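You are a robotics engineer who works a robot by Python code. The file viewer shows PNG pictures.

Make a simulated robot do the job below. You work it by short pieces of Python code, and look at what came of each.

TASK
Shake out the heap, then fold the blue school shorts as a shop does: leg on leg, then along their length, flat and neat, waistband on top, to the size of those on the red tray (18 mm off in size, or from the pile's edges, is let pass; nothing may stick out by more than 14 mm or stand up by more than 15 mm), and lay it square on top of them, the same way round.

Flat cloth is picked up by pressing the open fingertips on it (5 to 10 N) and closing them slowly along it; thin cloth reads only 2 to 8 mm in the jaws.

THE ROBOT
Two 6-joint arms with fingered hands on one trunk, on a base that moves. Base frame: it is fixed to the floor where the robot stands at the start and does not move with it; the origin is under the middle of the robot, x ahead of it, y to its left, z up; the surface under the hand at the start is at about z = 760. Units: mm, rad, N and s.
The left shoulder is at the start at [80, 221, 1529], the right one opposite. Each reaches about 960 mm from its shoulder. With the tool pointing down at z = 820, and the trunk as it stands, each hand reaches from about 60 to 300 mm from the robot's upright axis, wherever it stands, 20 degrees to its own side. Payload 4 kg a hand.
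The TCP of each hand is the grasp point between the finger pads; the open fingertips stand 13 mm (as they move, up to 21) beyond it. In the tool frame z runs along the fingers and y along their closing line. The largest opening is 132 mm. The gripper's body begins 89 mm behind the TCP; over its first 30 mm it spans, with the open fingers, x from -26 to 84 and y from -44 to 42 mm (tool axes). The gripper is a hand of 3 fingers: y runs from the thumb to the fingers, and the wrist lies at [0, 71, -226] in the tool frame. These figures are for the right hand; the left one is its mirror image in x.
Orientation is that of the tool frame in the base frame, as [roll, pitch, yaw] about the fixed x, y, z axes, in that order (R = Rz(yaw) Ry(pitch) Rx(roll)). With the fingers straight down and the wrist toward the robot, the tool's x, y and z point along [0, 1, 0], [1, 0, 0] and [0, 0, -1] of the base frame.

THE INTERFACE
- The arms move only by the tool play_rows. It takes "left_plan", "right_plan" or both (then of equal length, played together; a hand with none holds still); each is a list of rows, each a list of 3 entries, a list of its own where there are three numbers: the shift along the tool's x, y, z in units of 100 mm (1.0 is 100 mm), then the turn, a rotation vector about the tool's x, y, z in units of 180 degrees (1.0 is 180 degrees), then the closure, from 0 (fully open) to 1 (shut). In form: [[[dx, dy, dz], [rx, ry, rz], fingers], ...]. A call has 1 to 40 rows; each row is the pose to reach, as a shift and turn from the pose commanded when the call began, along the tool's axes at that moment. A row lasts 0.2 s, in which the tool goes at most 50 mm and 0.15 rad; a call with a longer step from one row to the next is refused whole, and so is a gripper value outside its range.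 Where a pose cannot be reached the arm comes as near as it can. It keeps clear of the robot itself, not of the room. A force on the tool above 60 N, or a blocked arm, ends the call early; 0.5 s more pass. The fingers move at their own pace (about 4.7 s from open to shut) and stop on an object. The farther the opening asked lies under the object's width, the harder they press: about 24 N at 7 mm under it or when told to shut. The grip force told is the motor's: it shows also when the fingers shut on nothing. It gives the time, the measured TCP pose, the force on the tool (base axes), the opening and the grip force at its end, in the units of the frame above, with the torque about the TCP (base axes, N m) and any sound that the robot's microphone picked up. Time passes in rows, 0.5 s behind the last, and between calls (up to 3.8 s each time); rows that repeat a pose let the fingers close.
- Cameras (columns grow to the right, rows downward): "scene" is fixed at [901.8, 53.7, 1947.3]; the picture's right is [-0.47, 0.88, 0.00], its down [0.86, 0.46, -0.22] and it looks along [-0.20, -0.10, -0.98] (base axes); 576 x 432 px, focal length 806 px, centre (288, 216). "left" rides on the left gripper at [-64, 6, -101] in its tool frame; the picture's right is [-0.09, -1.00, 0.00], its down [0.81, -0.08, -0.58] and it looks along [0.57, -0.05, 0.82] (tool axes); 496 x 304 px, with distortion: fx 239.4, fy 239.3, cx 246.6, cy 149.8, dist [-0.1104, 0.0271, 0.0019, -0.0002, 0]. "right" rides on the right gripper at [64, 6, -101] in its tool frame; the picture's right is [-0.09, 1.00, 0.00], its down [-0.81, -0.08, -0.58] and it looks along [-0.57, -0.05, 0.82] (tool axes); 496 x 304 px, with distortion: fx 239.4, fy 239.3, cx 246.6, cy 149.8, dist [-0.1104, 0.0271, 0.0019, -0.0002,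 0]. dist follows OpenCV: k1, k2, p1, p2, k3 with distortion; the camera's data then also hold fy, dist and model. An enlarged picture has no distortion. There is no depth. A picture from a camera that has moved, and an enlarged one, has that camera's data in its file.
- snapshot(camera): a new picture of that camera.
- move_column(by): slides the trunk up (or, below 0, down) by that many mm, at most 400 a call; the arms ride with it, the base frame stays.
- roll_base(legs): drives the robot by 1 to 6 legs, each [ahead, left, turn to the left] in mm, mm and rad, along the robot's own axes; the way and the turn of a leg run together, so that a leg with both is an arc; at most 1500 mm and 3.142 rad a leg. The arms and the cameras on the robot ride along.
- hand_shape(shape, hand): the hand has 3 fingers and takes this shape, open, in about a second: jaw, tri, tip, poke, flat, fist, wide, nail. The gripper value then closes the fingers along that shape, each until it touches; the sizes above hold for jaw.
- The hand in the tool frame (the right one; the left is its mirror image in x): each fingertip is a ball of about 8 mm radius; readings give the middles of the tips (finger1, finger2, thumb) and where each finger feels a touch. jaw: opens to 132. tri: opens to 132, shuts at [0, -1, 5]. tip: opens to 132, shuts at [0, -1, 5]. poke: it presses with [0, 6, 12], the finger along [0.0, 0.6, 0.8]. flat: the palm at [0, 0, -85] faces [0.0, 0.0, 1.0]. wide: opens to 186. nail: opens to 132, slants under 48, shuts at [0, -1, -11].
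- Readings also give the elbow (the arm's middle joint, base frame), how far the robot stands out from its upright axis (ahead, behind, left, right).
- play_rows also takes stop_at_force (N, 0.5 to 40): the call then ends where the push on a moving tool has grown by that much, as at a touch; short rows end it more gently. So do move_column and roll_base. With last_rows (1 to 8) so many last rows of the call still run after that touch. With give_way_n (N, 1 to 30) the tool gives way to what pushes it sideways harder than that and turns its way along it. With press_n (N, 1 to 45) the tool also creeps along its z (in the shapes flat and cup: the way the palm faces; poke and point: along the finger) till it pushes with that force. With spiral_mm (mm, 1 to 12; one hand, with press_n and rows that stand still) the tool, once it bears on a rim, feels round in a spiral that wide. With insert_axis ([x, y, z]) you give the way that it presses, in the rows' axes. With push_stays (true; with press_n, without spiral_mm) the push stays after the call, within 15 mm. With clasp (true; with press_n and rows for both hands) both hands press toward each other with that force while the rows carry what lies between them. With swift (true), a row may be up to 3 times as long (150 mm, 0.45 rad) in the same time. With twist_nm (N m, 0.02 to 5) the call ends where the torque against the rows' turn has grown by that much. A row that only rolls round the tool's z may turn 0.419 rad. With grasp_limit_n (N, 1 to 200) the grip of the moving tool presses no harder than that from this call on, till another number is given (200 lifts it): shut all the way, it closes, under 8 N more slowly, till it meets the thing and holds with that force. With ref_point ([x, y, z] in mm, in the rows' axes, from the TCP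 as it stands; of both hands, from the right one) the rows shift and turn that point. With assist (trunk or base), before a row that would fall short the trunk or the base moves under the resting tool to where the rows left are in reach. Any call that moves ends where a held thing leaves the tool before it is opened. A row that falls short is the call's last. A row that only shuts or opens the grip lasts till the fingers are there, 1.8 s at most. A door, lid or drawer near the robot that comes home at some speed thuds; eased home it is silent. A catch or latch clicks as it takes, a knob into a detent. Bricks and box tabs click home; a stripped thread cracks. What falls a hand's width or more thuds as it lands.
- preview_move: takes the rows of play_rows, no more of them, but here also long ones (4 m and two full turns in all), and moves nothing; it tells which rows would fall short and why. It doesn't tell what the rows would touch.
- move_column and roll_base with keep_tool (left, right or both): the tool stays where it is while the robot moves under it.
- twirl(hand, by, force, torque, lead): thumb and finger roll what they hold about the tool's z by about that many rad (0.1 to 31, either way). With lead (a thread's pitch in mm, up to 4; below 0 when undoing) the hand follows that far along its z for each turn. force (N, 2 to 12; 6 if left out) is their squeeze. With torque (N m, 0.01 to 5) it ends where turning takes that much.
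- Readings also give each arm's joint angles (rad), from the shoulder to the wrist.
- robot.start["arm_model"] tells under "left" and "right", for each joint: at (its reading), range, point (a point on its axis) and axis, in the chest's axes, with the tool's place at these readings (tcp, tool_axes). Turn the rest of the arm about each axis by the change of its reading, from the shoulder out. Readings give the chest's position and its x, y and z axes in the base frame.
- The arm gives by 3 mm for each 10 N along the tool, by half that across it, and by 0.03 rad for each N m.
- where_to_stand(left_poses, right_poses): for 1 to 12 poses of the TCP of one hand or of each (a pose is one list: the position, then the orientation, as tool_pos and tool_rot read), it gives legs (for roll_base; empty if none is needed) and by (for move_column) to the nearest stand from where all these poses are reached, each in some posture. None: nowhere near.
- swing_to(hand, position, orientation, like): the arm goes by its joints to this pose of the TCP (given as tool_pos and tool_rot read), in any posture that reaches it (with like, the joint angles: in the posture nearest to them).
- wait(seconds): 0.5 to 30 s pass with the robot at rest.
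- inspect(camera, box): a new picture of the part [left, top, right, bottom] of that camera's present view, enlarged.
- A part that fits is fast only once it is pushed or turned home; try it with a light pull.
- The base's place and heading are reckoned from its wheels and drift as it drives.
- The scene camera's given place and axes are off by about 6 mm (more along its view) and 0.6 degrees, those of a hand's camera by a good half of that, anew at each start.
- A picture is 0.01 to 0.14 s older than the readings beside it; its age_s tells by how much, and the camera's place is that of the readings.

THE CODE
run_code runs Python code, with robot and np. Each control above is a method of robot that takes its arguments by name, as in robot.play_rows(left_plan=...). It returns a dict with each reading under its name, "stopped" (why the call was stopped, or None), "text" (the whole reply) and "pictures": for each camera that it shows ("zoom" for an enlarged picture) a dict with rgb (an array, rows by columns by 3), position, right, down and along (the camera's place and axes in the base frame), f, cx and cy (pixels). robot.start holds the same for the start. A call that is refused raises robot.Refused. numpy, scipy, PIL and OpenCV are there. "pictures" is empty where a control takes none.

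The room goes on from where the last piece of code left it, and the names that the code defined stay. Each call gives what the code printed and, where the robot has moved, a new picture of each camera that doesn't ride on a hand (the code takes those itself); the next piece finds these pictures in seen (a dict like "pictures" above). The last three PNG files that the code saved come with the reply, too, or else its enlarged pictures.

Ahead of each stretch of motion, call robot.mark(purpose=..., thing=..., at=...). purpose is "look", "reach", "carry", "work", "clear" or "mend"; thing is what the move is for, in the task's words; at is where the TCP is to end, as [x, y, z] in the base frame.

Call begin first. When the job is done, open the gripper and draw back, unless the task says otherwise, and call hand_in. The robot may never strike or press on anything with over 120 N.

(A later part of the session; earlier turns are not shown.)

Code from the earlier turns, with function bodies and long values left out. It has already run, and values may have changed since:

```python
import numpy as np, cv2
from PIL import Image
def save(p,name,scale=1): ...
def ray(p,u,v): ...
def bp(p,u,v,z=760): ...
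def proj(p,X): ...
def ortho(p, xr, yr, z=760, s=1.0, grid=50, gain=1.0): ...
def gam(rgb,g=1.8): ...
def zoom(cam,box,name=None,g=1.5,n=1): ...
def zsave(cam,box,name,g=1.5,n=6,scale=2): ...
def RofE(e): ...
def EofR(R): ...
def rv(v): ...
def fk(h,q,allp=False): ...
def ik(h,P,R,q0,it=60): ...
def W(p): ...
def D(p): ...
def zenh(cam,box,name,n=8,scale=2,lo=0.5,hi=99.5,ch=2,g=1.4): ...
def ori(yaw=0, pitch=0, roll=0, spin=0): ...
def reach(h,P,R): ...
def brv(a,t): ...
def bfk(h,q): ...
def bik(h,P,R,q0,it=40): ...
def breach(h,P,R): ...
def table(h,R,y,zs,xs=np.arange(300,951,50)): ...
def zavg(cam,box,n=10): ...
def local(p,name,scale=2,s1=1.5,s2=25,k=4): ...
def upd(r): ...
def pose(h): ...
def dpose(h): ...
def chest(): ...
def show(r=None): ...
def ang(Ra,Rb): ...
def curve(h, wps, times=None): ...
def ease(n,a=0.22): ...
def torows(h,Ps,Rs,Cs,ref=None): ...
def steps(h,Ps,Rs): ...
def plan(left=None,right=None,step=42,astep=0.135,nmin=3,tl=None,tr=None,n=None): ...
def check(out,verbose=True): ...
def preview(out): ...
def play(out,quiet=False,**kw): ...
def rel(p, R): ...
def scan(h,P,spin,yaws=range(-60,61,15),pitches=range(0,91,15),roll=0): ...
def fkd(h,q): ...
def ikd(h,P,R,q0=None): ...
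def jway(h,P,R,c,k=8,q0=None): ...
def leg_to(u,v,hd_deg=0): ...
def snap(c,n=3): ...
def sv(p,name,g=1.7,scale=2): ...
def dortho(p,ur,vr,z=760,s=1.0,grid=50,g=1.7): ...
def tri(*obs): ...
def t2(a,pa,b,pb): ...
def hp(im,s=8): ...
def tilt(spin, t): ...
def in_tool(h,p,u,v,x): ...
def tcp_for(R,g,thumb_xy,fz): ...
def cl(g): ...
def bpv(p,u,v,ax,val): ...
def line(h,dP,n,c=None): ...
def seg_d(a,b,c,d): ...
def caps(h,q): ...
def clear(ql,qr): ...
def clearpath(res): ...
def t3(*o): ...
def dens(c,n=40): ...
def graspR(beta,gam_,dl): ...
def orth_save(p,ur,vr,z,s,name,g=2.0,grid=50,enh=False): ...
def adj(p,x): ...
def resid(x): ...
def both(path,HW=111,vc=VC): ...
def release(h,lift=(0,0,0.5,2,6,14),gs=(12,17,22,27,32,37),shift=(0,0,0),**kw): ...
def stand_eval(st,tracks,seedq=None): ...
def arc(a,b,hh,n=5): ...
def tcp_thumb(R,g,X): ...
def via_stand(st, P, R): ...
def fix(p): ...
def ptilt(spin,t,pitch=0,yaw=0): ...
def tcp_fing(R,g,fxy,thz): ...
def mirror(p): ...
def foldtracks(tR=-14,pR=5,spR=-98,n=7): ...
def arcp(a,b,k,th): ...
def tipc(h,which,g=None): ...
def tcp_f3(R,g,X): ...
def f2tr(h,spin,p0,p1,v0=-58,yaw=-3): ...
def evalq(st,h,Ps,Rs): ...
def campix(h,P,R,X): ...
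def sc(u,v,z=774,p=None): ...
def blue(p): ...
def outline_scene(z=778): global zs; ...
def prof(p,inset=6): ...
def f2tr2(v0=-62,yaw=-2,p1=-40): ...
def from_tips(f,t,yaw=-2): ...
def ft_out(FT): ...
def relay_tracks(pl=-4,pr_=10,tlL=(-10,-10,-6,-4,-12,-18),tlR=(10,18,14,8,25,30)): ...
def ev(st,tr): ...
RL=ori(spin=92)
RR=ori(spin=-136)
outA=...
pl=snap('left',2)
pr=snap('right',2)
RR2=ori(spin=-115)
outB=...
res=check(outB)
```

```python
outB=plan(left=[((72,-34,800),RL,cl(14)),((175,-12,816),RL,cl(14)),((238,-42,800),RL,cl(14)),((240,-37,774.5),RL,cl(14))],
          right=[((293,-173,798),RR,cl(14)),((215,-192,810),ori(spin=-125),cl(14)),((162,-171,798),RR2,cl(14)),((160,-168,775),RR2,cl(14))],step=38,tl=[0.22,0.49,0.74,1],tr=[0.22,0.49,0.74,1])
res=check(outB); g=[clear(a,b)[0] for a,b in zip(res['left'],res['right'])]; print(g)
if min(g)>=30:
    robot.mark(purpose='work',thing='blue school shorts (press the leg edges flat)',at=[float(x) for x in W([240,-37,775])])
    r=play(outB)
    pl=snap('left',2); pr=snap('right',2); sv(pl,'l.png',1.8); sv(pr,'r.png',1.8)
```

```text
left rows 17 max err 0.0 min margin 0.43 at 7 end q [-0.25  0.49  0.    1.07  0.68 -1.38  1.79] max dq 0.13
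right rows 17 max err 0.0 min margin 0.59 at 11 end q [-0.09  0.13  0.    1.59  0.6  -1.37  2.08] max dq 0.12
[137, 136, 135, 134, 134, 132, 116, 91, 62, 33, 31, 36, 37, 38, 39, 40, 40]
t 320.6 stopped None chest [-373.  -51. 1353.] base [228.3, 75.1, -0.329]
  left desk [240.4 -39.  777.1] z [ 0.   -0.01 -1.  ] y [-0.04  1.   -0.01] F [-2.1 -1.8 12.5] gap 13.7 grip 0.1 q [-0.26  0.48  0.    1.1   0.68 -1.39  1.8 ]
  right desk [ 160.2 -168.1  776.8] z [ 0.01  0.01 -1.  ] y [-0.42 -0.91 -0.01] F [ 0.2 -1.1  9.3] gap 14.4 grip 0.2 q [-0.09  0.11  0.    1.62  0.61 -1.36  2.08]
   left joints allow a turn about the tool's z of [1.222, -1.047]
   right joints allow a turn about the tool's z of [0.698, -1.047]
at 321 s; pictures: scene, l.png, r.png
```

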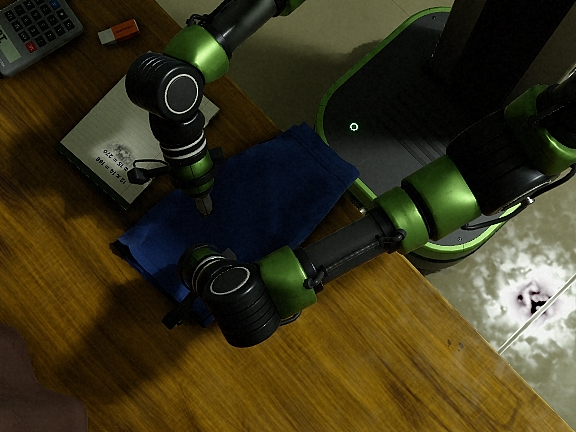

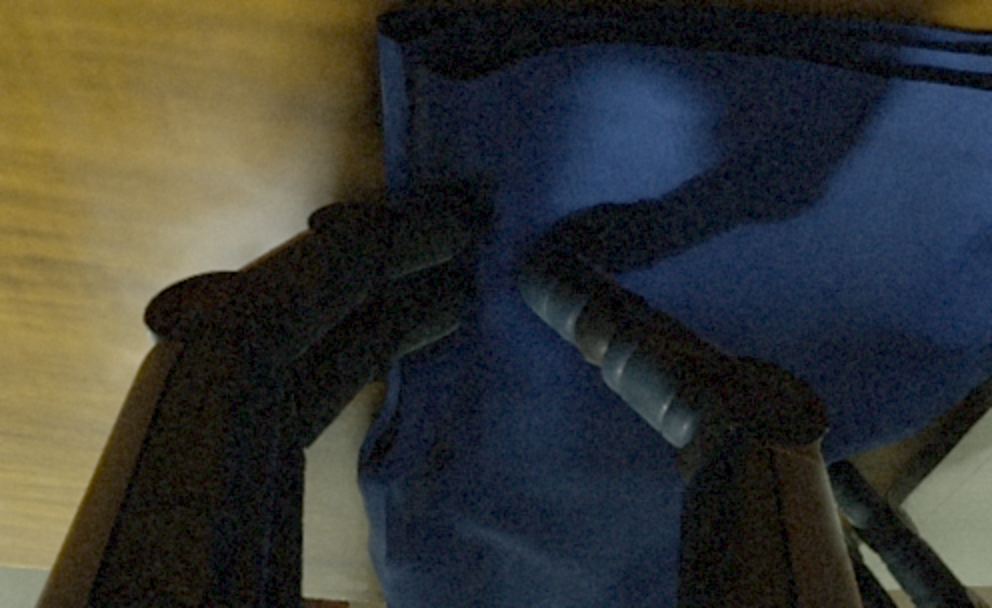

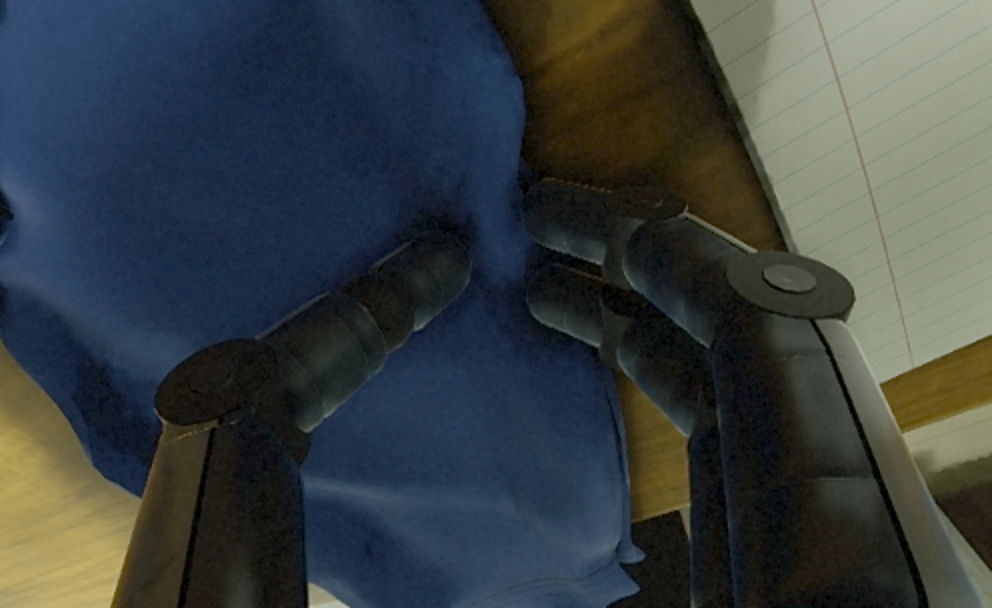

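```python
S0=(-373,-51,0,1353); S1=(-366,450,0,1353)
def along_drive(P,R,S0,S1,h='right',n=6):
    o=[]
    for s in np.linspace(0,1,n):
        st=tuple(np.array(S0)+(np.array(S1)-S0)*s); q,m=evalq(st,h,[P],[R]); o.append((q[0],m[0]))
    return o
for P,R,nm in [((40,-190,860),ori(spin=-140),'a'),((40,-190,860),ori(spin=-150,pitch=15),'b'),((0,-190,860),ori(spin=-150,pitch=25),'c'),((0,-200,860),ori(spin=-140,pitch=30),'d'),((-20,-200,860),ori(spin=-135,pitch=20),'e')]:
    print(nm,[(round(m,2)) for q,m in along_drive(P,R,S0,S1)], along_drive(P,R,S0,S1)[0][0].round(2),along_drive(P,R,S0,S1)[-1][0].round(2))
for yaw in (5,0):
  for P,p in [((-80,-87,775),76),((-6,-87,772),76),((-45,-87,800),65),((-55,-87,870),40),((-22,-85,942),10),((55,-80,922),-20),((110,-75,865),-38),((150,-70,785),-45),((145,-70,785),0)]:
    q,m=evalq(S1,'right',[P],[ori(yaw=yaw,pitch=p,spin=180)]); print(yaw,P,p,q[0].round(2),m.round(2))
PLk,RLk=via_stand(S1,(60,470,930),ptilt(90,42,pitch=22)); print(PLk, evalq(S1,'left',[(60,470,930)],[ptilt(90,42,pitch=22)]))
print(campix('left',np.array([60,470,930.]),ptilt(90,42,pitch=22),[(-30,-26,778),(300,-9,765),(-22,-85,942),(150,-70,785)]))
```

```text
a [np.float64(0.36), np.float64(0.37), np.float64(0.31), np.float64(0.19), np.float64(0.13), np.float64(0.13)] [-0.13 -0.21  0.    2.21  0.36 -1.39  2.62] [ 1.03  0.46  0.    1.37  0.72 -1.87  1.62]
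b [np.float64(0.26), np.float64(0.28), np.float64(0.37), np.float64(0.44), np.float64(0.34), np.float64(0.31)] [-0.21 -0.4   0.    2.28  0.2  -0.97  2.74] [ 1.13  0.34  0.    1.48  0.94 -1.7   1.63]
c [np.float64(0.21), np.float64(0.23), np.float64(0.32), np.float64(0.43), np.float64(0.31), np.float64(0.27)] [-0.31 -0.63  0.    2.34  0.1  -0.62  2.79] [ 1.27  0.26  0.    1.53  1.11 -1.73  1.5 ]
d [np.float64(0.24), np.float64(0.26), np.float64(0.36), np.float64(0.31), np.float64(0.21), np.float64(0.18)] [-0.19 -0.67  0.    2.33  0.47 -0.59  2.26] [ 1.3   0.3   0.    1.44  1.16 -1.83  1.28]
e [np.float64(0.18), np.float64(0.2), np.float64(0.32), np.float64(0.17), np.float64(0.09), np.float64(0.07)] [-0.14 -0.62  0.    2.38  0.47 -0.9   2.28] [ 1.27  0.34  0.    1.47  1.01 -1.94  1.31]
5 (-80, -87, 775) 76 [ 1.65  0.1   0.    0.88  1.87 -1.94  1.07] [0.06]
5 (-6, -87, 772) 76 [ 1.43  0.12  0.    0.84  1.98 -1.78  0.99] [0.23]
5 (-45, -87, 800) 65 [ 1.54 -0.03  0.    1.28  1.8  -1.7   1.27] [0.31]
5 (-55, -87, 870) 40 [ 1.46 -0.12  0.    1.86  1.39 -1.58  1.74] [0.41]
5 (-22, -85, 942) 10 [ 1.11  0.06  0.    2.13  0.8  -1.72  2.27] [0.28]
5 (55, -80, 922) -20 [ 0.71  0.34  0.    1.78  0.26 -1.86  2.45] [0.15]
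5 (110, -75, 865) -38 [ 0.55  0.54  0.    1.24  0.02 -1.75  2.51] [0.25]
5 (150, -70, 785) -45 [ 0.48  0.86  0.    0.38 -0.05 -1.32  2.58] [0.35]
5 (145, -70, 785) 0 [ 0.7   0.26  0.    1.45  0.5  -1.22  2.3 ] [0.7]
0 (-80, -87, 775) 76 [ 1.65  0.04  0.    0.96  1.92 -1.88  1.06] [0.13]
0 (-6, -87, 772) 76 [ 1.42  0.05  0.    0.92  2.03 -1.7   0.97] [0.3]
0 (-45, -87, 800) 65 [ 1.54 -0.09  0.    1.34  1.83 -1.62  1.25] [0.33]
0 (-55, -87, 870) 40 [ 1.46 -0.17  0.    1.91  1.38 -1.49  1.76] [0.41]
0 (-22, -85, 942) 10 [ 1.1   0.04  0.    2.16  0.75 -1.67  2.33] [0.34]
0 (55, -80, 922) -20 [ 0.71  0.34  0.    1.78  0.23 -1.84  2.52] [0.16]
0 (110, -75, 865) -38 [ 0.56  0.55  0.    1.22  0.02 -1.74  2.58] [0.26]
0 (150, -70, 785) -45 [0. 0. 0. 0. 0. 0. 0.] [-1.]
0 (145, -70, 785) 0 [ 0.69  0.24  0.    1.47  0.45 -1.18  2.4 ] [0.61]
[ 52.4689006  -30.50715033 930.        ] (array([[ 0.00864456, -0.1878848 ,  0.        ,  2.05192285,  1.43417474,
        -1.56692566,  1.48355944]]), array([0.44020434]))
[[370. 103.]
 [358. -70.]
 [472.  93.]
 [382.  16.]]
at 321 s; pictures: none, as the robot has not moved
```

```python
trk=[((-75,-87,775),74,4),((-6,-87,772),74,4),((-45,-87,800),65,4),((-55,-87,870),40,3),((-22,-85,942),10,2),((55,-80,922),-20,1),((110,-75,865),-36,0),((152,-70,783),-42,0),((145,-70,785),0,0)]
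Ps=[t[0] for t in trk]; Rs=[ori(yaw=t[2],pitch=t[1],spin=180) for t in trk]
best=[]
for u in (-366,-355,-345,-335):
  for v in (400,425,450,475):
    for hz in (1293,1323,1353):
        q,m=evalq((u,v,0,hz),'right',Ps,Rs)
        if m.min()>0: best.append((round(m.min(),2),round(q[:,1].min(),2),round(q[:,3].min(),2),u,v,hz))
best.sort(reverse=True); print(*best[:14],sep='\n'); print([b for b in best if b[5]==1353][:8])
for t,p,yw in [(42,22,0),(42,35,0),(42,45,0),(50,40,0),(55,35,0),(50,30,15),(50,45,0)]:
    R=ptilt(90,t,pitch=p,yaw=yw); P=np.array([75,470,930.])
    print(t,p,yw,evalq((-350,450,0,1353),'left',[P],[R])[1].round(2),campix('left',P,R,[(-30,-26,778),(300,-9,765),(-22,-85,942),(150,-70,785)]).tolist())
```

```text
(np.float64(0.12), np.float64(-0.14), np.float64(0.49), -366, 450, 1353)
(np.float64(0.11), np.float64(-0.21), np.float64(0.65), -366, 425, 1353)
(np.float64(0.11), np.float64(-0.27), np.float64(0.76), -366, 400, 1353)
(np.float64(0.1), np.float64(-0.07), np.float64(0.55), -366, 475, 1323)
(np.float64(0.09), np.float64(-0.08), np.float64(0.43), -355, 475, 1353)
(np.float64(0.09), np.float64(-0.14), np.float64(0.63), -355, 450, 1353)
(np.float64(0.09), np.float64(-0.21), np.float64(0.75), -355, 425, 1353)
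(np.float64(0.08), np.float64(-0.07), np.float64(0.67), -355, 475, 1323)
(np.float64(0.08), np.float64(-0.13), np.float64(0.7), -366, 450, 1323)
(np.float64(0.08), np.float64(-0.28), np.float64(0.84), -355, 400, 1353)
(np.float64(0.07), np.float64(-0.07), np.float64(0.75), -345, 475, 1323)
(np.float64(0.07), np.float64(-0.14), np.float64(0.79), -355, 450, 1323)
(np.float64(0.07), np.float64(-0.2), np.float64(0.81), -366, 425, 1323)
(np.float64(0.06), np.float64(-0.07), np.float64(0.83), -335, 475, 1323)
[(np.float64(0.12), np.float64(-0.14), np.float64(0.49), -366, 450, 1353), (np.float64(0.11), np.float64(-0.21), np.float64(0.65), -366, 425, 1353), (np.float64(0.11), np.float64(-0.27), np.float64(0.76), -366, 400, 1353), (np.float64(0.09), np.float64(-0.08), np.float64(0.43), -355, 475, 1353), (np.float64(0.09), np.float64(-0.14), np.float64(0.63), -355, 450, 1353), (np.float64(0.09), np.float64(-0.21), np.float64(0.75), -355, 425, 1353), (np.float64(0.08), np.float64(-0.28), np.float64(0.84), -355, 400, 1353), (np.float64(0.06), np.float64(-0.08), np.float64(0.57), -345, 475, 1353)]
42 22 0 [0.44] [[370.0, 110.0], [358.0, -60.0], [471.0, 100.0], [382.0, 23.0]]
42 35 0 [0.48] [[383.0, 123.0], [336.0, -24.0], [487.0, 97.0], [375.0, 42.0]]
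42 45 0 [0.49] [[395.0, 133.0], [325.0, 1.0], [499.0, 93.0], [373.0, 55.0]]
50 40 0 [0.38] [[358.0, 117.0], [295.0, -15.0], [445.0, 82.0], [339.0, 42.0]]
55 35 0 [0.32] [[334.0, 108.0], [277.0, -31.0], [414.0, 77.0], [319.0, 32.0]]
50 30 15 [0.47] [[351.0, 163.0], [328.0, 24.0], [440.0, 155.0], [353.0, 88.0]]
50 45 0 [0.38] [[364.0, 121.0], [291.0, -3.0], [450.0, 79.0], [339.0, 48.0]]
at 321 s; pictures: none, as the robot has not moved
```

```python
S1=(-360,435,0,1353)
RLp=ptilt(90,48,pitch=32,yaw=4); PLp=np.array([100,480,900.])
print(campix('left',PLp,RLp,[(-30,-26,778),(300,-9,765),(-22,-85,942),(150,-70,785),(-20,-10,770)]).tolist(),evalq(S1,'left',[PLp],[RLp]))
PLk,RLk=via_stand(S1,PLp,RLp); print(PLk)
RRk=ori(spin=-148,pitch=12); PRk=np.array([40,-185,860.])
outC=plan(left=[((239,-38,800),RL,cl(14)),((200,-10,860),ptilt(91,18,pitch=10),cl(30)),(PLk,RLk,cl(60))],
          right=[((159,-169,800),RR2,cl(14)),((120,-182,842),ori(spin=-128,pitch=4),cl(28)),(PRk,RRk,cl(48))],step=40,tl=[0.2,0.55,1],tr=[0.2,0.55,1])
res=check(outC); g=[clear(a,b)[0] for a,b in zip(res['left'],res['right'])]; print(g); preview(outC)
```

```text
[[375.0, 135.0], [337.0, -12.0], [472.0, 115.0], [370.0, 55.0], [368.0, 133.0]] (array([[ 0.10960513, -0.16642048,  0.        ,  1.86215055,  1.5437372 ,
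        -1.59578936,  1.14007683]]), array([0.41134064]))
[ 86.42612169  -5.44907507 900.        ]
left rows 14 max err 0.0 min margin 0.41 at 13 end q [ 0.11 -0.17  0.    1.86  1.54 -1.6   1.14] max dq 0.13
right rows 14 max err 0.0 min margin 0.27 at 13 end q [-0.21 -0.36  0.    2.27  0.22 -1.06  2.73] max dq 0.09
[40, 40, 40, 41, 47, 61, 77, 87, 95, 105, 112, 116, 117, 117]
every row is in reach
left fingertips at the last pose, as now bent (base frame): [[699.0, -31.0, 890.0], [679.0, -26.0, 878.0], [672.0, -44.0, 903.0]]
right fingertips at the last pose, as now bent (base frame): [[567.0, -204.0, 849.0], [562.0, -180.0, 847.0], [593.0, -185.0, 854.0]]
at 321 s; pictures: scene
```

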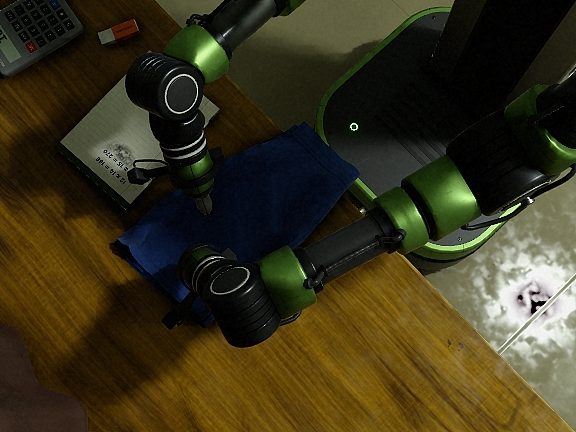

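```python
robot.mark(purpose='clear',thing='blue school shorts',at=[float(x) for x in W(PRk)])
r=play(outC)
pl=snap('left',3); pr=snap('right',3); sv(pl,'l.png',1.8); sv(pr,'r.png',1.8)
zs=fix(zavg('scene',[90,90,480,382],4)); Image.fromarray(dortho(zs,(-70,350),(-260,80),770,2.4,20,2.4)).save('o.png')
```

```text
t 324.0 stopped None chest [-373.  -51. 1353.] base [228.3, 75.1, -0.329]
  left desk [ 87.   -4.  895.4] z [ 0.4  -0.71 -0.58] y [ 0.34  0.7  -0.63] F [0.1 0.9 0.6] gap 58.9 grip 0.0 q [ 0.11 -0.18  0.    1.87  1.54 -1.6   1.14]
  right desk [  40.2 -184.9  855.8] z [ 0.2  -0.   -0.98] y [-0.83 -0.53 -0.17] F [ 0.7 -0.6 -0.7] gap 47.6 grip 0.0 q [-0.21 -0.37  0.    2.28  0.22 -1.05  2.73]
   left joints allow a turn about the tool's z of [0.873, -1.571]
   right joints allow a turn about the tool's z of [0.175, -1.396]
at 324 s; pictures: scene, l.png, r.png, o.png
```

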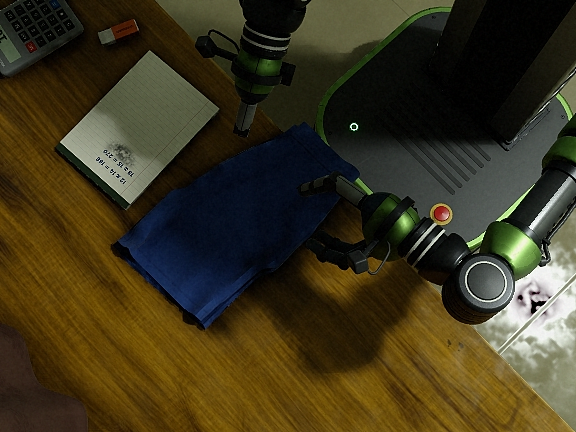

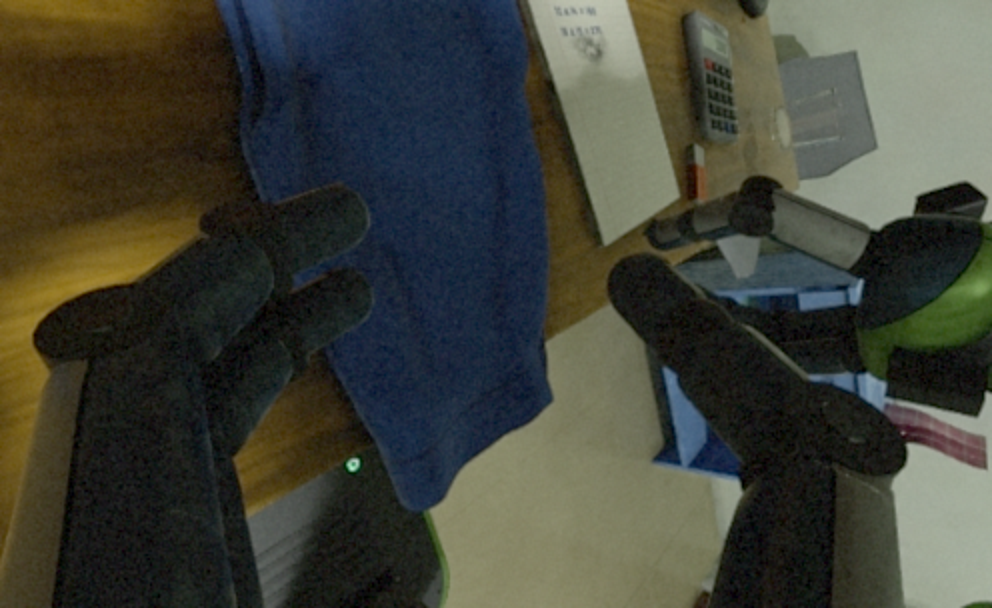

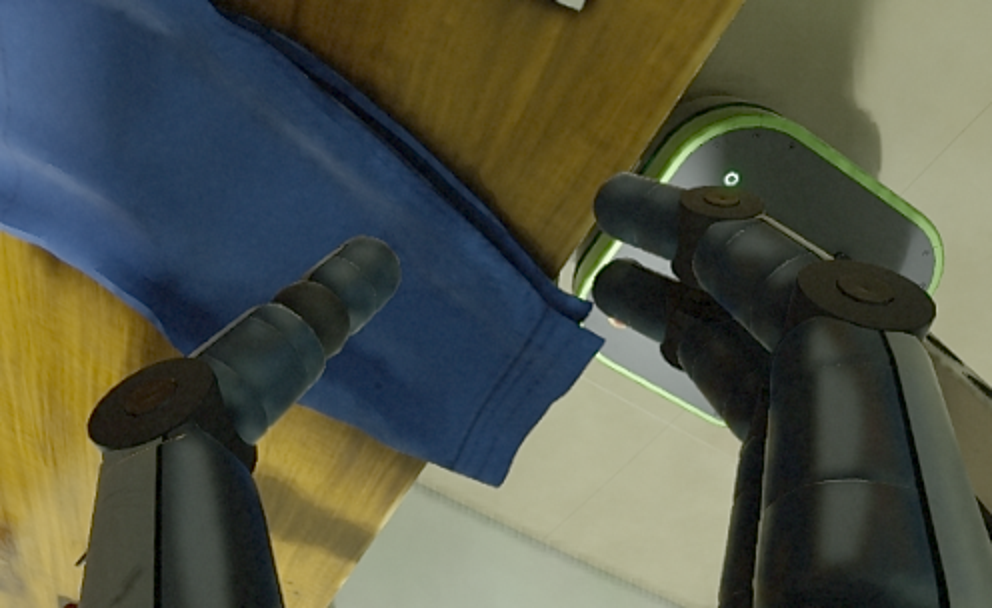

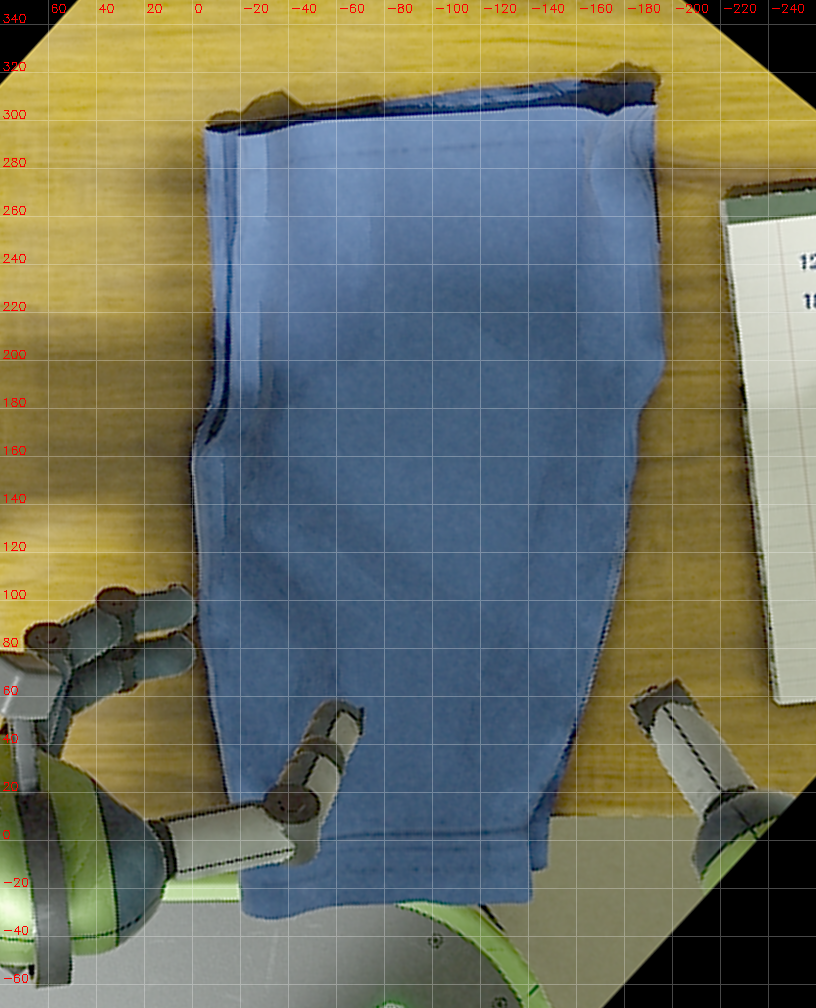

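```python
leg=leg_to(S1[0],S1[1],0); print(leg)
robot.mark(purpose='reach',thing='waistband of the blue school shorts',at=[float(x) for x in W([-6,-82,773])])
r=upd(robot.roll_base(legs=[leg],keep_tool='right')); show(r); print(r['text'][:300])
pl=snap('left',3); pr=snap('right',3); sv(pl,'l.png',1.8); sv(pr,'r.png',1.8)
```

```text
[16.869778250454505, 485.6260086112904, -0.004357887130916949]
t 333.9 stopped None chest [-358.  434. 1353.] base [400.2, 529.5, -0.331]
  left desk [101.8 480.5 895.4] z [ 0.4  -0.71 -0.58] y [ 0.34  0.7  -0.63] F [-0.7  1.   1. ] gap 58.9 grip 0.1 q [ 0.11 -0.18  0.    1.87  1.54 -1.6   1.14]
  right desk [  40.  -183.4  855.8] z [ 0.2  -0.   -0.98] y [-0.83 -0.53 -0.17] F [ 0.1  0.  -0.6] gap 47.6 grip 0.1 q [ 1.11  0.29  0.    1.57  0.89 -1.75  1.65]
clock: 333.9
left_tool_pos: [853.4, 420.7, 895.4]
left_tool_rot: [-2.316, 0.553, 2.872]
left_ft_force: [-0.3, 1.2, 1.0]
left_ft_torque: [0.03, -0.04, 0.05]
left_finger_gap: 58.9
left_grip_force: 0.1
left_shape: jaw
left_fingertips: [[-11.8, 38.3, 5.0], [11.9, 37.9, 5.2], [0.1, -38.8, 3.8]]
left_join
at 334 s; pictures: scene, l.png, r.png
```

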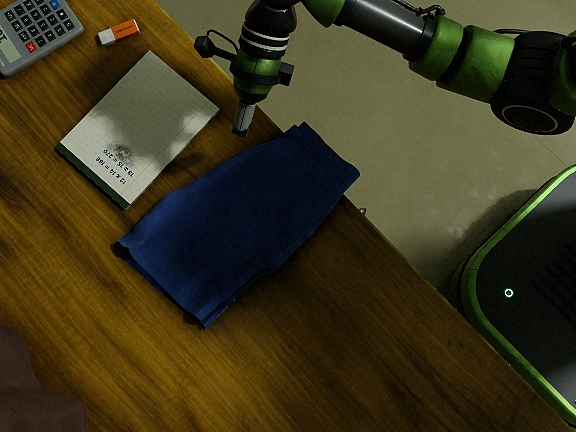

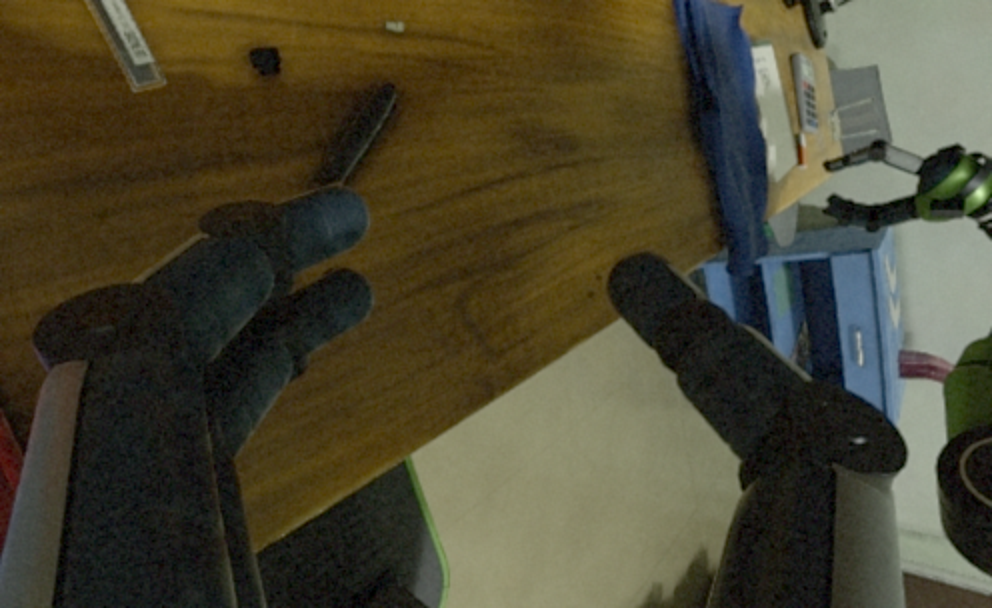

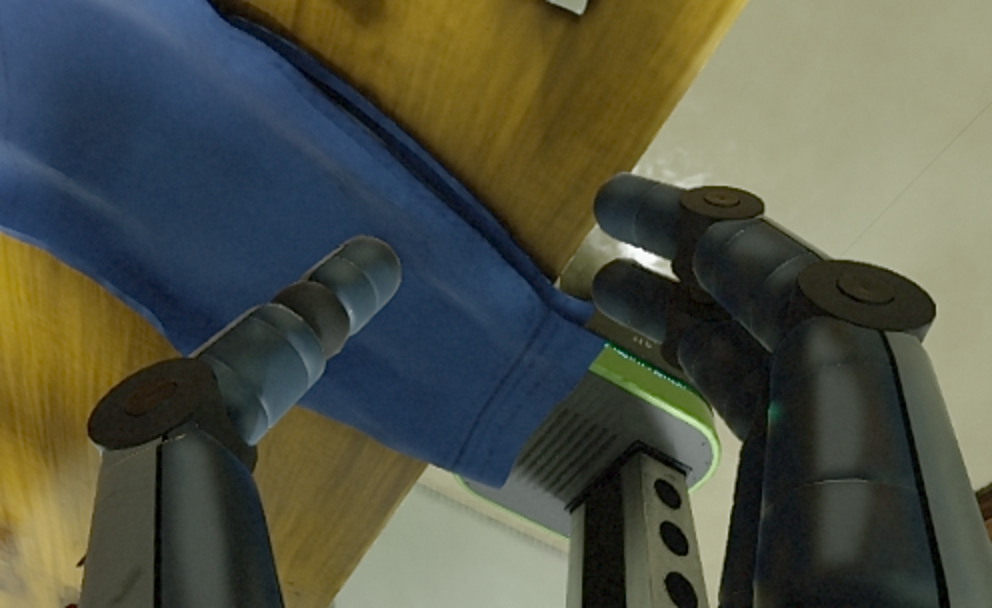

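```python
YW=4; V0=-83
RG=ori(yaw=YW,pitch=74,spin=180)
outD=plan(right=[((-25,-165,848),ori(yaw=2,pitch=33,spin=-160),cl(48)),((-68,-112,806),ori(yaw=3,pitch=58,spin=-173),cl(48)),((-56,V0-3,774),RG,cl(48))],step=40)
res=check(outD); clearpath(res); preview(outD)
for P,R in zip(*outD['right'][:2]): print(P.round(),(P+R@[0,32,5]).round(),(P+R@[0,-33,4]).round())
```

```text
right rows 12 max err 0.0 min margin 0.14 at 11 end q [ 1.6   0.01  0.    1.01  1.89 -1.86  1.09] max dq 0.15
arm gap (318, 'upper', 'upper') at 0 end (318, 'upper', 'upper')
every row is in reach
right fingertips at the last pose, as now bent (base frame): [[512.0, -73.0, 741.0], [519.0, -50.0, 741.0], [532.0, -66.0, 804.0]]
[  35. -183.  856.] [  10. -200.  845.] [  64. -166.  858.]
[  22. -181.  855.] [  -3. -197.  842.] [  51. -165.  860.]
[   2. -176.  853.] [ -22. -191.  837.] [  31. -161.  861.]
[ -16. -169.  850.] [ -39. -182.  831.] [  12. -156.  862.]
[ -32. -161.  846.] [ -53. -172.  824.] [  -4. -149.  861.]
[ -47. -147.  836.] [ -66. -156.  812.] [ -21. -138.  855.]
[ -60. -132.  824.] [ -77. -139.  797.] [ -36. -124.  846.]
[ -67. -116.  810.] [ -81. -122.  781.] [ -46. -111.  835.]
[ -67. -104.  797.] [ -77. -107.  767.] [ -49. -100.  825.]
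[-63. -94. 785.] [-70. -95. 753.] [-47. -91. 814.]
[-58. -88. 777.] [-63. -89. 745.] [-44. -87. 807.]
[-56. -86. 774.] [-60. -86. 742.] [-43. -85. 805.]
at 334 s; pictures: scene
```

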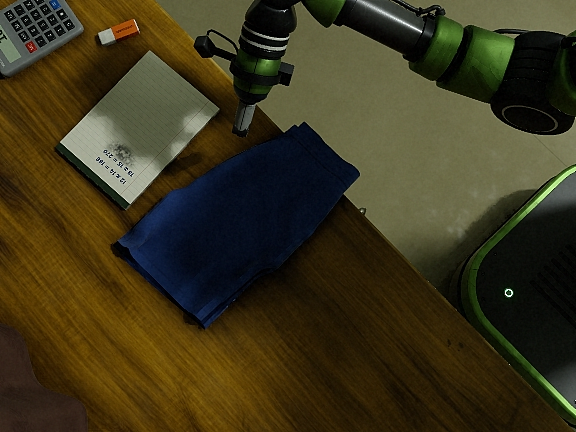

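```python
r=play(outD)
pr=snap('right',4); sv(pr,'r.png',2.0)
zr=zavg('right',[130,20,380,200],4); Image.fromarray(gam(zr['avg'],2.2)).resize((992,int(992*zr['rgb'].shape[0]/zr['rgb'].shape[1]))).save('z.png')
zs=fix(zavg('scene',[90,90,480,382],4)); Image.fromarray(dortho(zs,(-100,350),(-260,80),770,2.2,20,2.4)).save('o.png')
```

```text
t 336.9 stopped None chest [-358.  434. 1353.] base [400.1, 529.4, -0.331]
  left desk [101.8 480.4 895.4] z [ 0.4  -0.71 -0.58] y [ 0.34  0.7  -0.63] F [-0.6  1.2  0.7] gap 58.9 grip 0.1 q [ 0.11 -0.18  0.    1.87  1.53 -1.6   1.14]
  right desk [-56.  -85.5 773.8] z [ 0.96  0.06 -0.27] y [-0.27 -0.02 -0.96] F [-1.7  3.2 -2.1] gap 47.6 grip 0.1 q [ 1.61  0.01  0.    1.01  1.89 -1.88  1.09]
   right joints allow a turn about the tool's z of [1.745, -0.175]
at 337 s; pictures: scene, r.png, z.png, o.png
```

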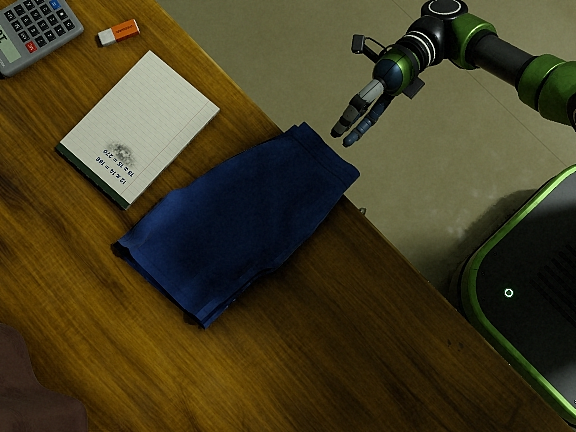

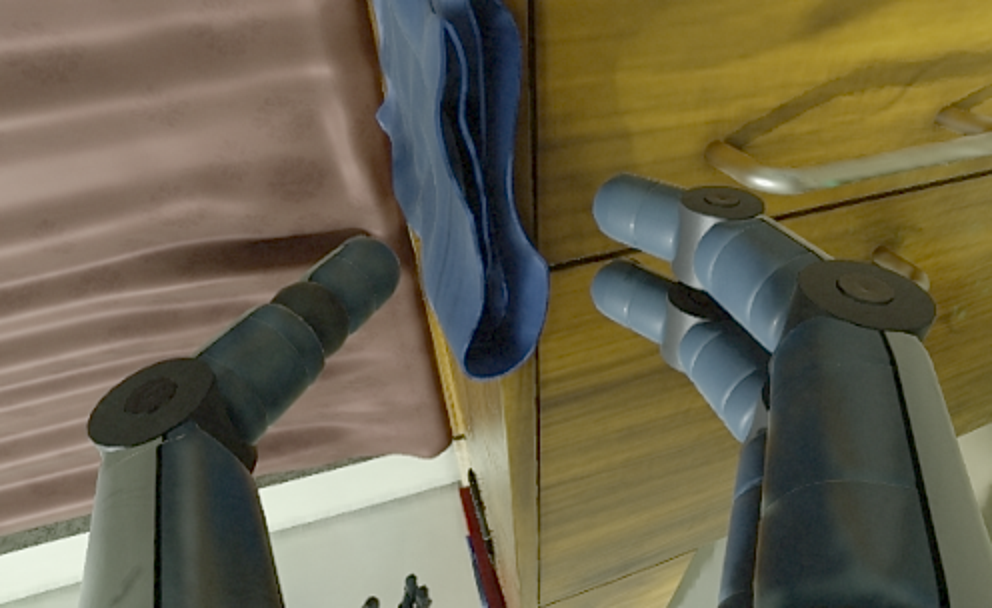

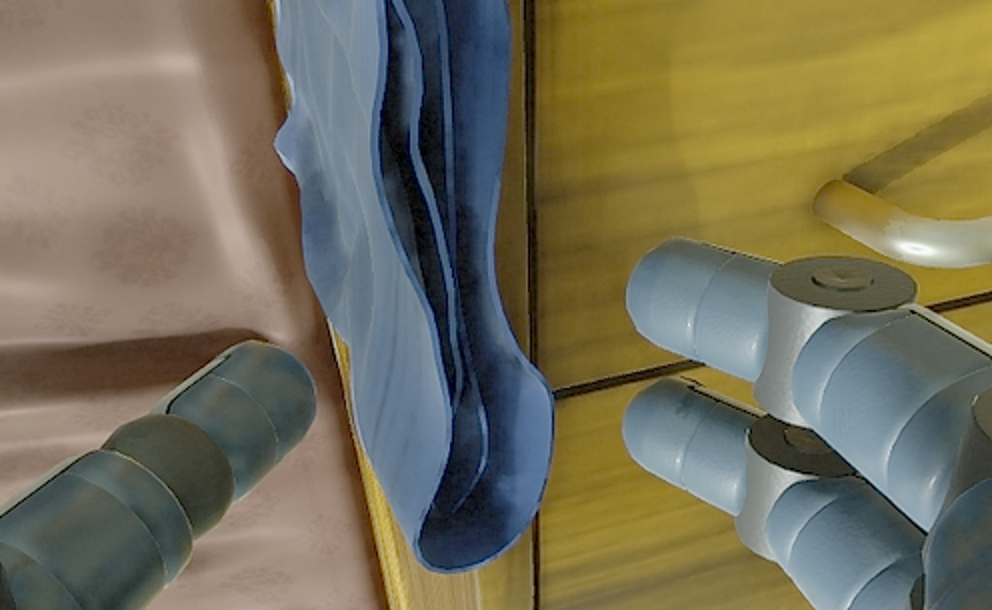

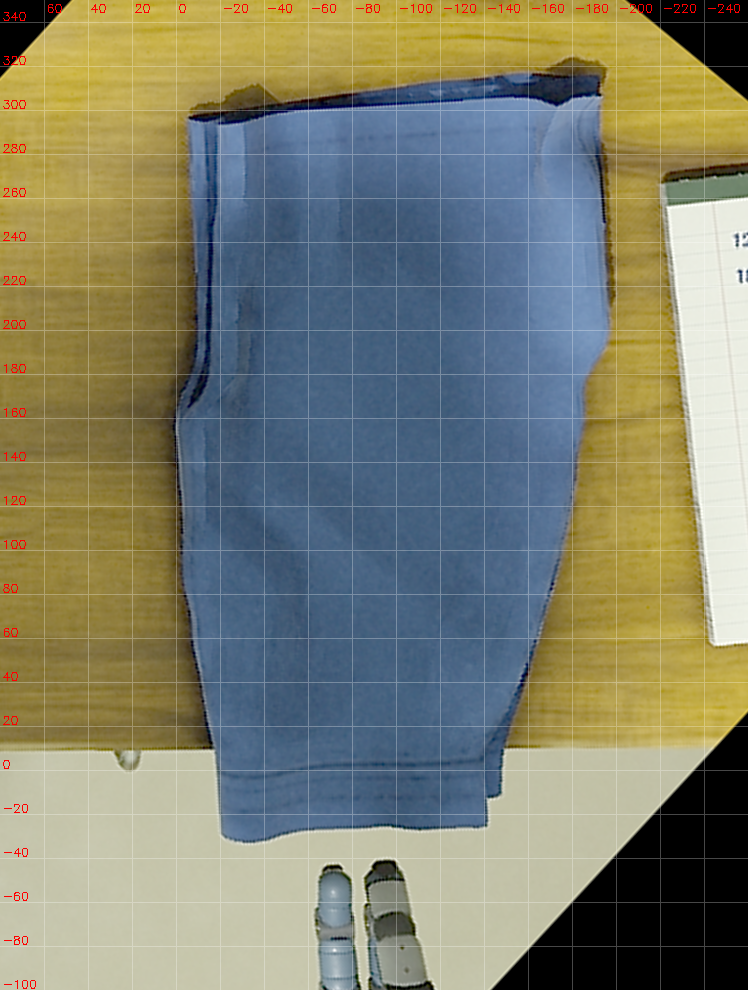

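```python
k=zr['rgb'].shape[1]/992
for nm,pts in {'top':[(378,120),(395,220),(437,340),(445,450)],'l3':[(415,120),(440,220),(462,340)],'l2':[(447,120),(452,220)],'low':[(505,120),(495,220),(500,310),(553,400),(520,530)]}.items():
    print(nm,[bpv(zr,x*k,y*k,0,{'top':-27,'l3':-25,'l2':-18,'low':-18}[nm]).tolist() for x,y in pts])
print('desk edge',[bpv(zr,x*k,y*k,0,10).tolist() for x,y in [(530,100),(533,400)]])
```

```text
top [[-27.0, -122.4, 776.7], [-27.0, -106.2, 776.1], [-27.0, -81.7, 771.2], [-27.0, -55.0, 772.0]]
l3 [[-25.0, -121.0, 770.5], [-25.0, -104.0, 768.0], [-25.0, -79.3, 765.9]]
l2 [[-18.0, -118.2, 763.6], [-18.0, -100.6, 764.2]]
low [[-18.0, -116.7, 753.3], [-18.0, -99.1, 755.9], [-18.0, -80.1, 755.8], [-18.0, -54.6, 744.2], [-18.0, -16.0, 753.1]]
desk edge [[10.0, -111.4, 738.6], [10.0, -34.5, 739.1]]
at 337 s; pictures: none, as the robot has not moved
```

```python
V0=-88
outE=plan(right=[((-38,V0-2.5,767),RG,cl(46)),((-3,V0,766),RG,cl(42))],step=16,tr=[0.4,1])
Ps,Rs,Cs=outE['right']; n2=8
Ps=np.r_[Ps,Ps[-1]+np.outer(np.linspace(0,1,n2+1)[1:],[0,0,2])]; Rs=np.r_[Rs,[RG]*n2]; Cs=np.r_[Cs,np.minimum(1,cl(42)+(np.arange(1,n2+1))*0.043)]
outE={'right':(Ps,Rs,Cs)}; res=check(outE); print(Cs.round(2))
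r=play(outE,grasp_limit_n=14)
pr=snap('right',4); sv(pr,'r.png',2.0)
zs=fix(zavg('scene',[90,90,480,382],4)); Image.fromarray(dortho(zs,(-100,350),(-260,80),770,2.2,20,2.4)).save('o.png'); print(r['right_fingertips'],[ (k,v) for k,v in r.items() if 'touch' in k])
```

```text
right rows 13 max err 0.0 min margin 0.15 at 0 end q [ 1.44  0.04  0.    0.95  1.96 -1.74  1.01] max dq 0.05
[0.64 0.65 0.66 0.68 0.68 0.72 0.77 0.81 0.85 0.9  0.94 0.98 1.  ]
t 341.8 stopped None chest [-359.  434. 1353.] base [400.1, 529.4, -0.331]
  left desk [101.4 480.2 895.6] z [ 0.4  -0.71 -0.58] y [ 0.34  0.7  -0.63] F [-0.5  1.2  0.8] gap 58.9 grip 0.1 q [ 0.11 -0.18  0.    1.87  1.53 -1.6   1.14]
  right desk [ -4.8 -88.9 767.7] z [ 0.96  0.07 -0.28] y [-0.28 -0.01 -0.96] F [-6.5  2.6 -2.5] gap 9.8 grip 14.3 q [ 1.45  0.04  0.    0.96  1.95 -1.74  1.03]
   right_touch [[16.1, 7.9, 13.2], None, None]
   right joints allow a turn about the tool's z of [1.745, -0.524]
[[12.9, 10.1, 4.1], [-11.7, 9.0, 3.4], [0.6, -7.8, 1.9]] [('right_touch', [[16.1, 7.9, 13.2], None, None])]
at 342 s; pictures: scene, r.png, o.png
```

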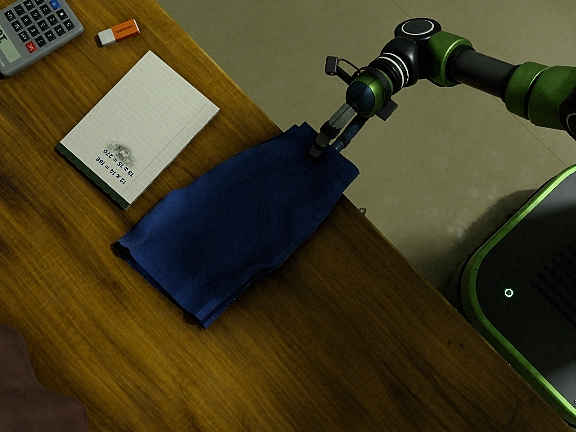

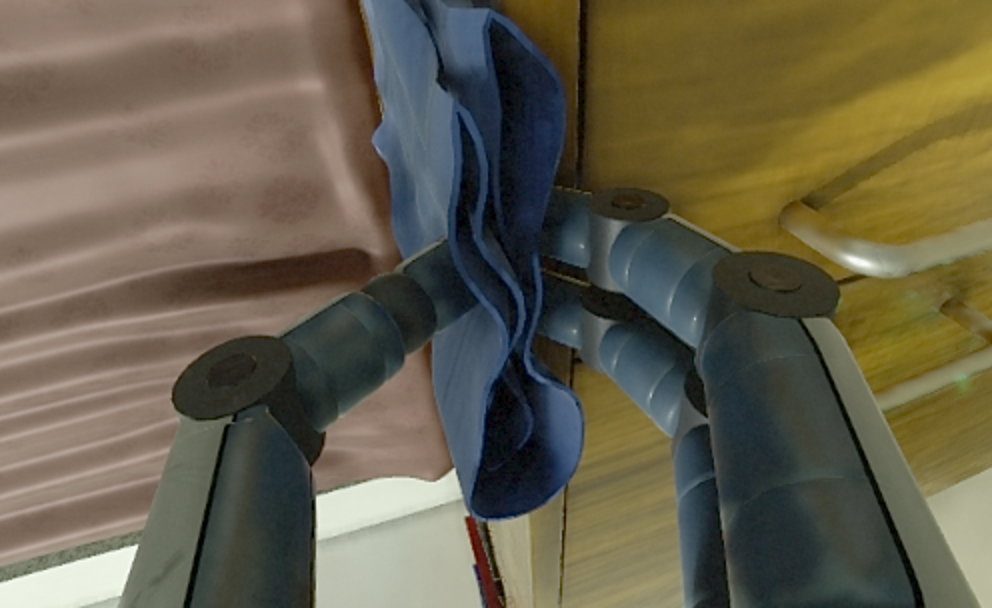

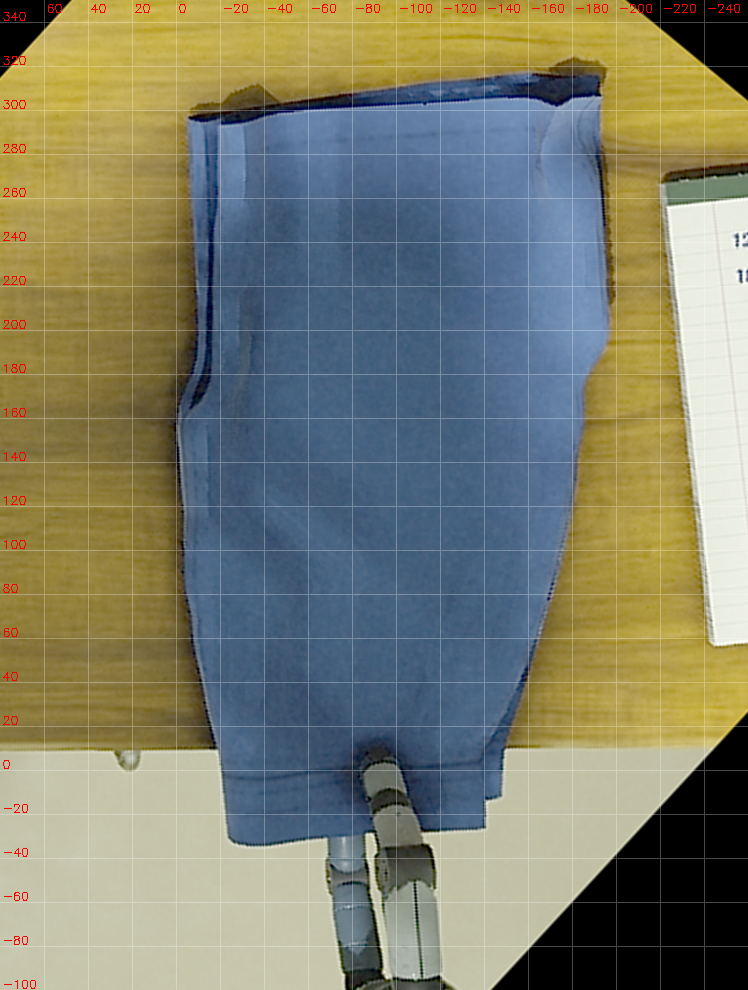

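```python
O_=lambda y,p:ori(yaw=y,pitch=p,spin=180)
outF=plan(right=[((-42,-84,800),O_(3,63),1),((-54,-76,868),O_(1.5,38),1),((-26,-70,930),O_(0,12),1)],step=26,astep=0.11)
res=check(outF); print(outF['right'][0].round())
robot.mark(purpose='work',thing='blue school shorts (fold along their length)',at=[float(x) for x in W([150,-70,785])])
r=play(outF)
pr=snap('right',3); sv(pr,'r.png',2.0)
zl=zavg('left',[290,0,496,180],4); Image.fromarray(gam(zl['avg'],2.0)).rotate(90,expand=True).resize((2*zl['rgb'].shape[0],2*zl['rgb'].shape[1])).save('z.png')
zs=fix(zavg('scene',[90,60,480,352],4)); Image.fromarray(dortho(zs,(-100,260),(-260,80),770,2.4,20,2.4)).save('o.png')
```

```text
right rows 13 max err 0.0 min margin 0.28 at 0 end q [ 1.11 -0.07  0.    2.23  0.78 -1.62  2.3 ] max dq 0.20
[[-10. -88. 771.]
 [-24. -87. 781.]
 [-41. -84. 797.]
 [-46. -82. 814.]
 [-50. -80. 831.]
 [-53. -78. 848.]
 [-54. -76. 863.]
 [-53. -75. 879.]
 [-49. -73. 894.]
 [-42. -72. 908.]
 [-34. -71. 920.]
 [-28. -70. 928.]
 [-26. -70. 930.]]
t 344.9 stopped None chest [-358.  434. 1353.] base [400.2, 529.4, -0.331]
  left desk [101.9 480.4 895.4] z [ 0.4  -0.71 -0.58] y [ 0.34  0.7  -0.63] F [-1.   1.1  1.1] gap 58.9 grip 0.1 q [ 0.11 -0.18  0.    1.87  1.53 -1.6   1.14]
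  right desk [-24.8 -69.1 930.6] z [ 0.21 -0.   -0.98] y [-0.98 -0.   -0.21] F [ 0.1 -0.5 -1.6] gap 5.9 grip 13.8 q [ 1.12 -0.08  0.    2.24  0.8  -1.63  2.29]
   right joints allow a turn about the tool's z of [0.698, -0.524]
at 345 s; pictures: scene, r.png, z.png, o.png
```

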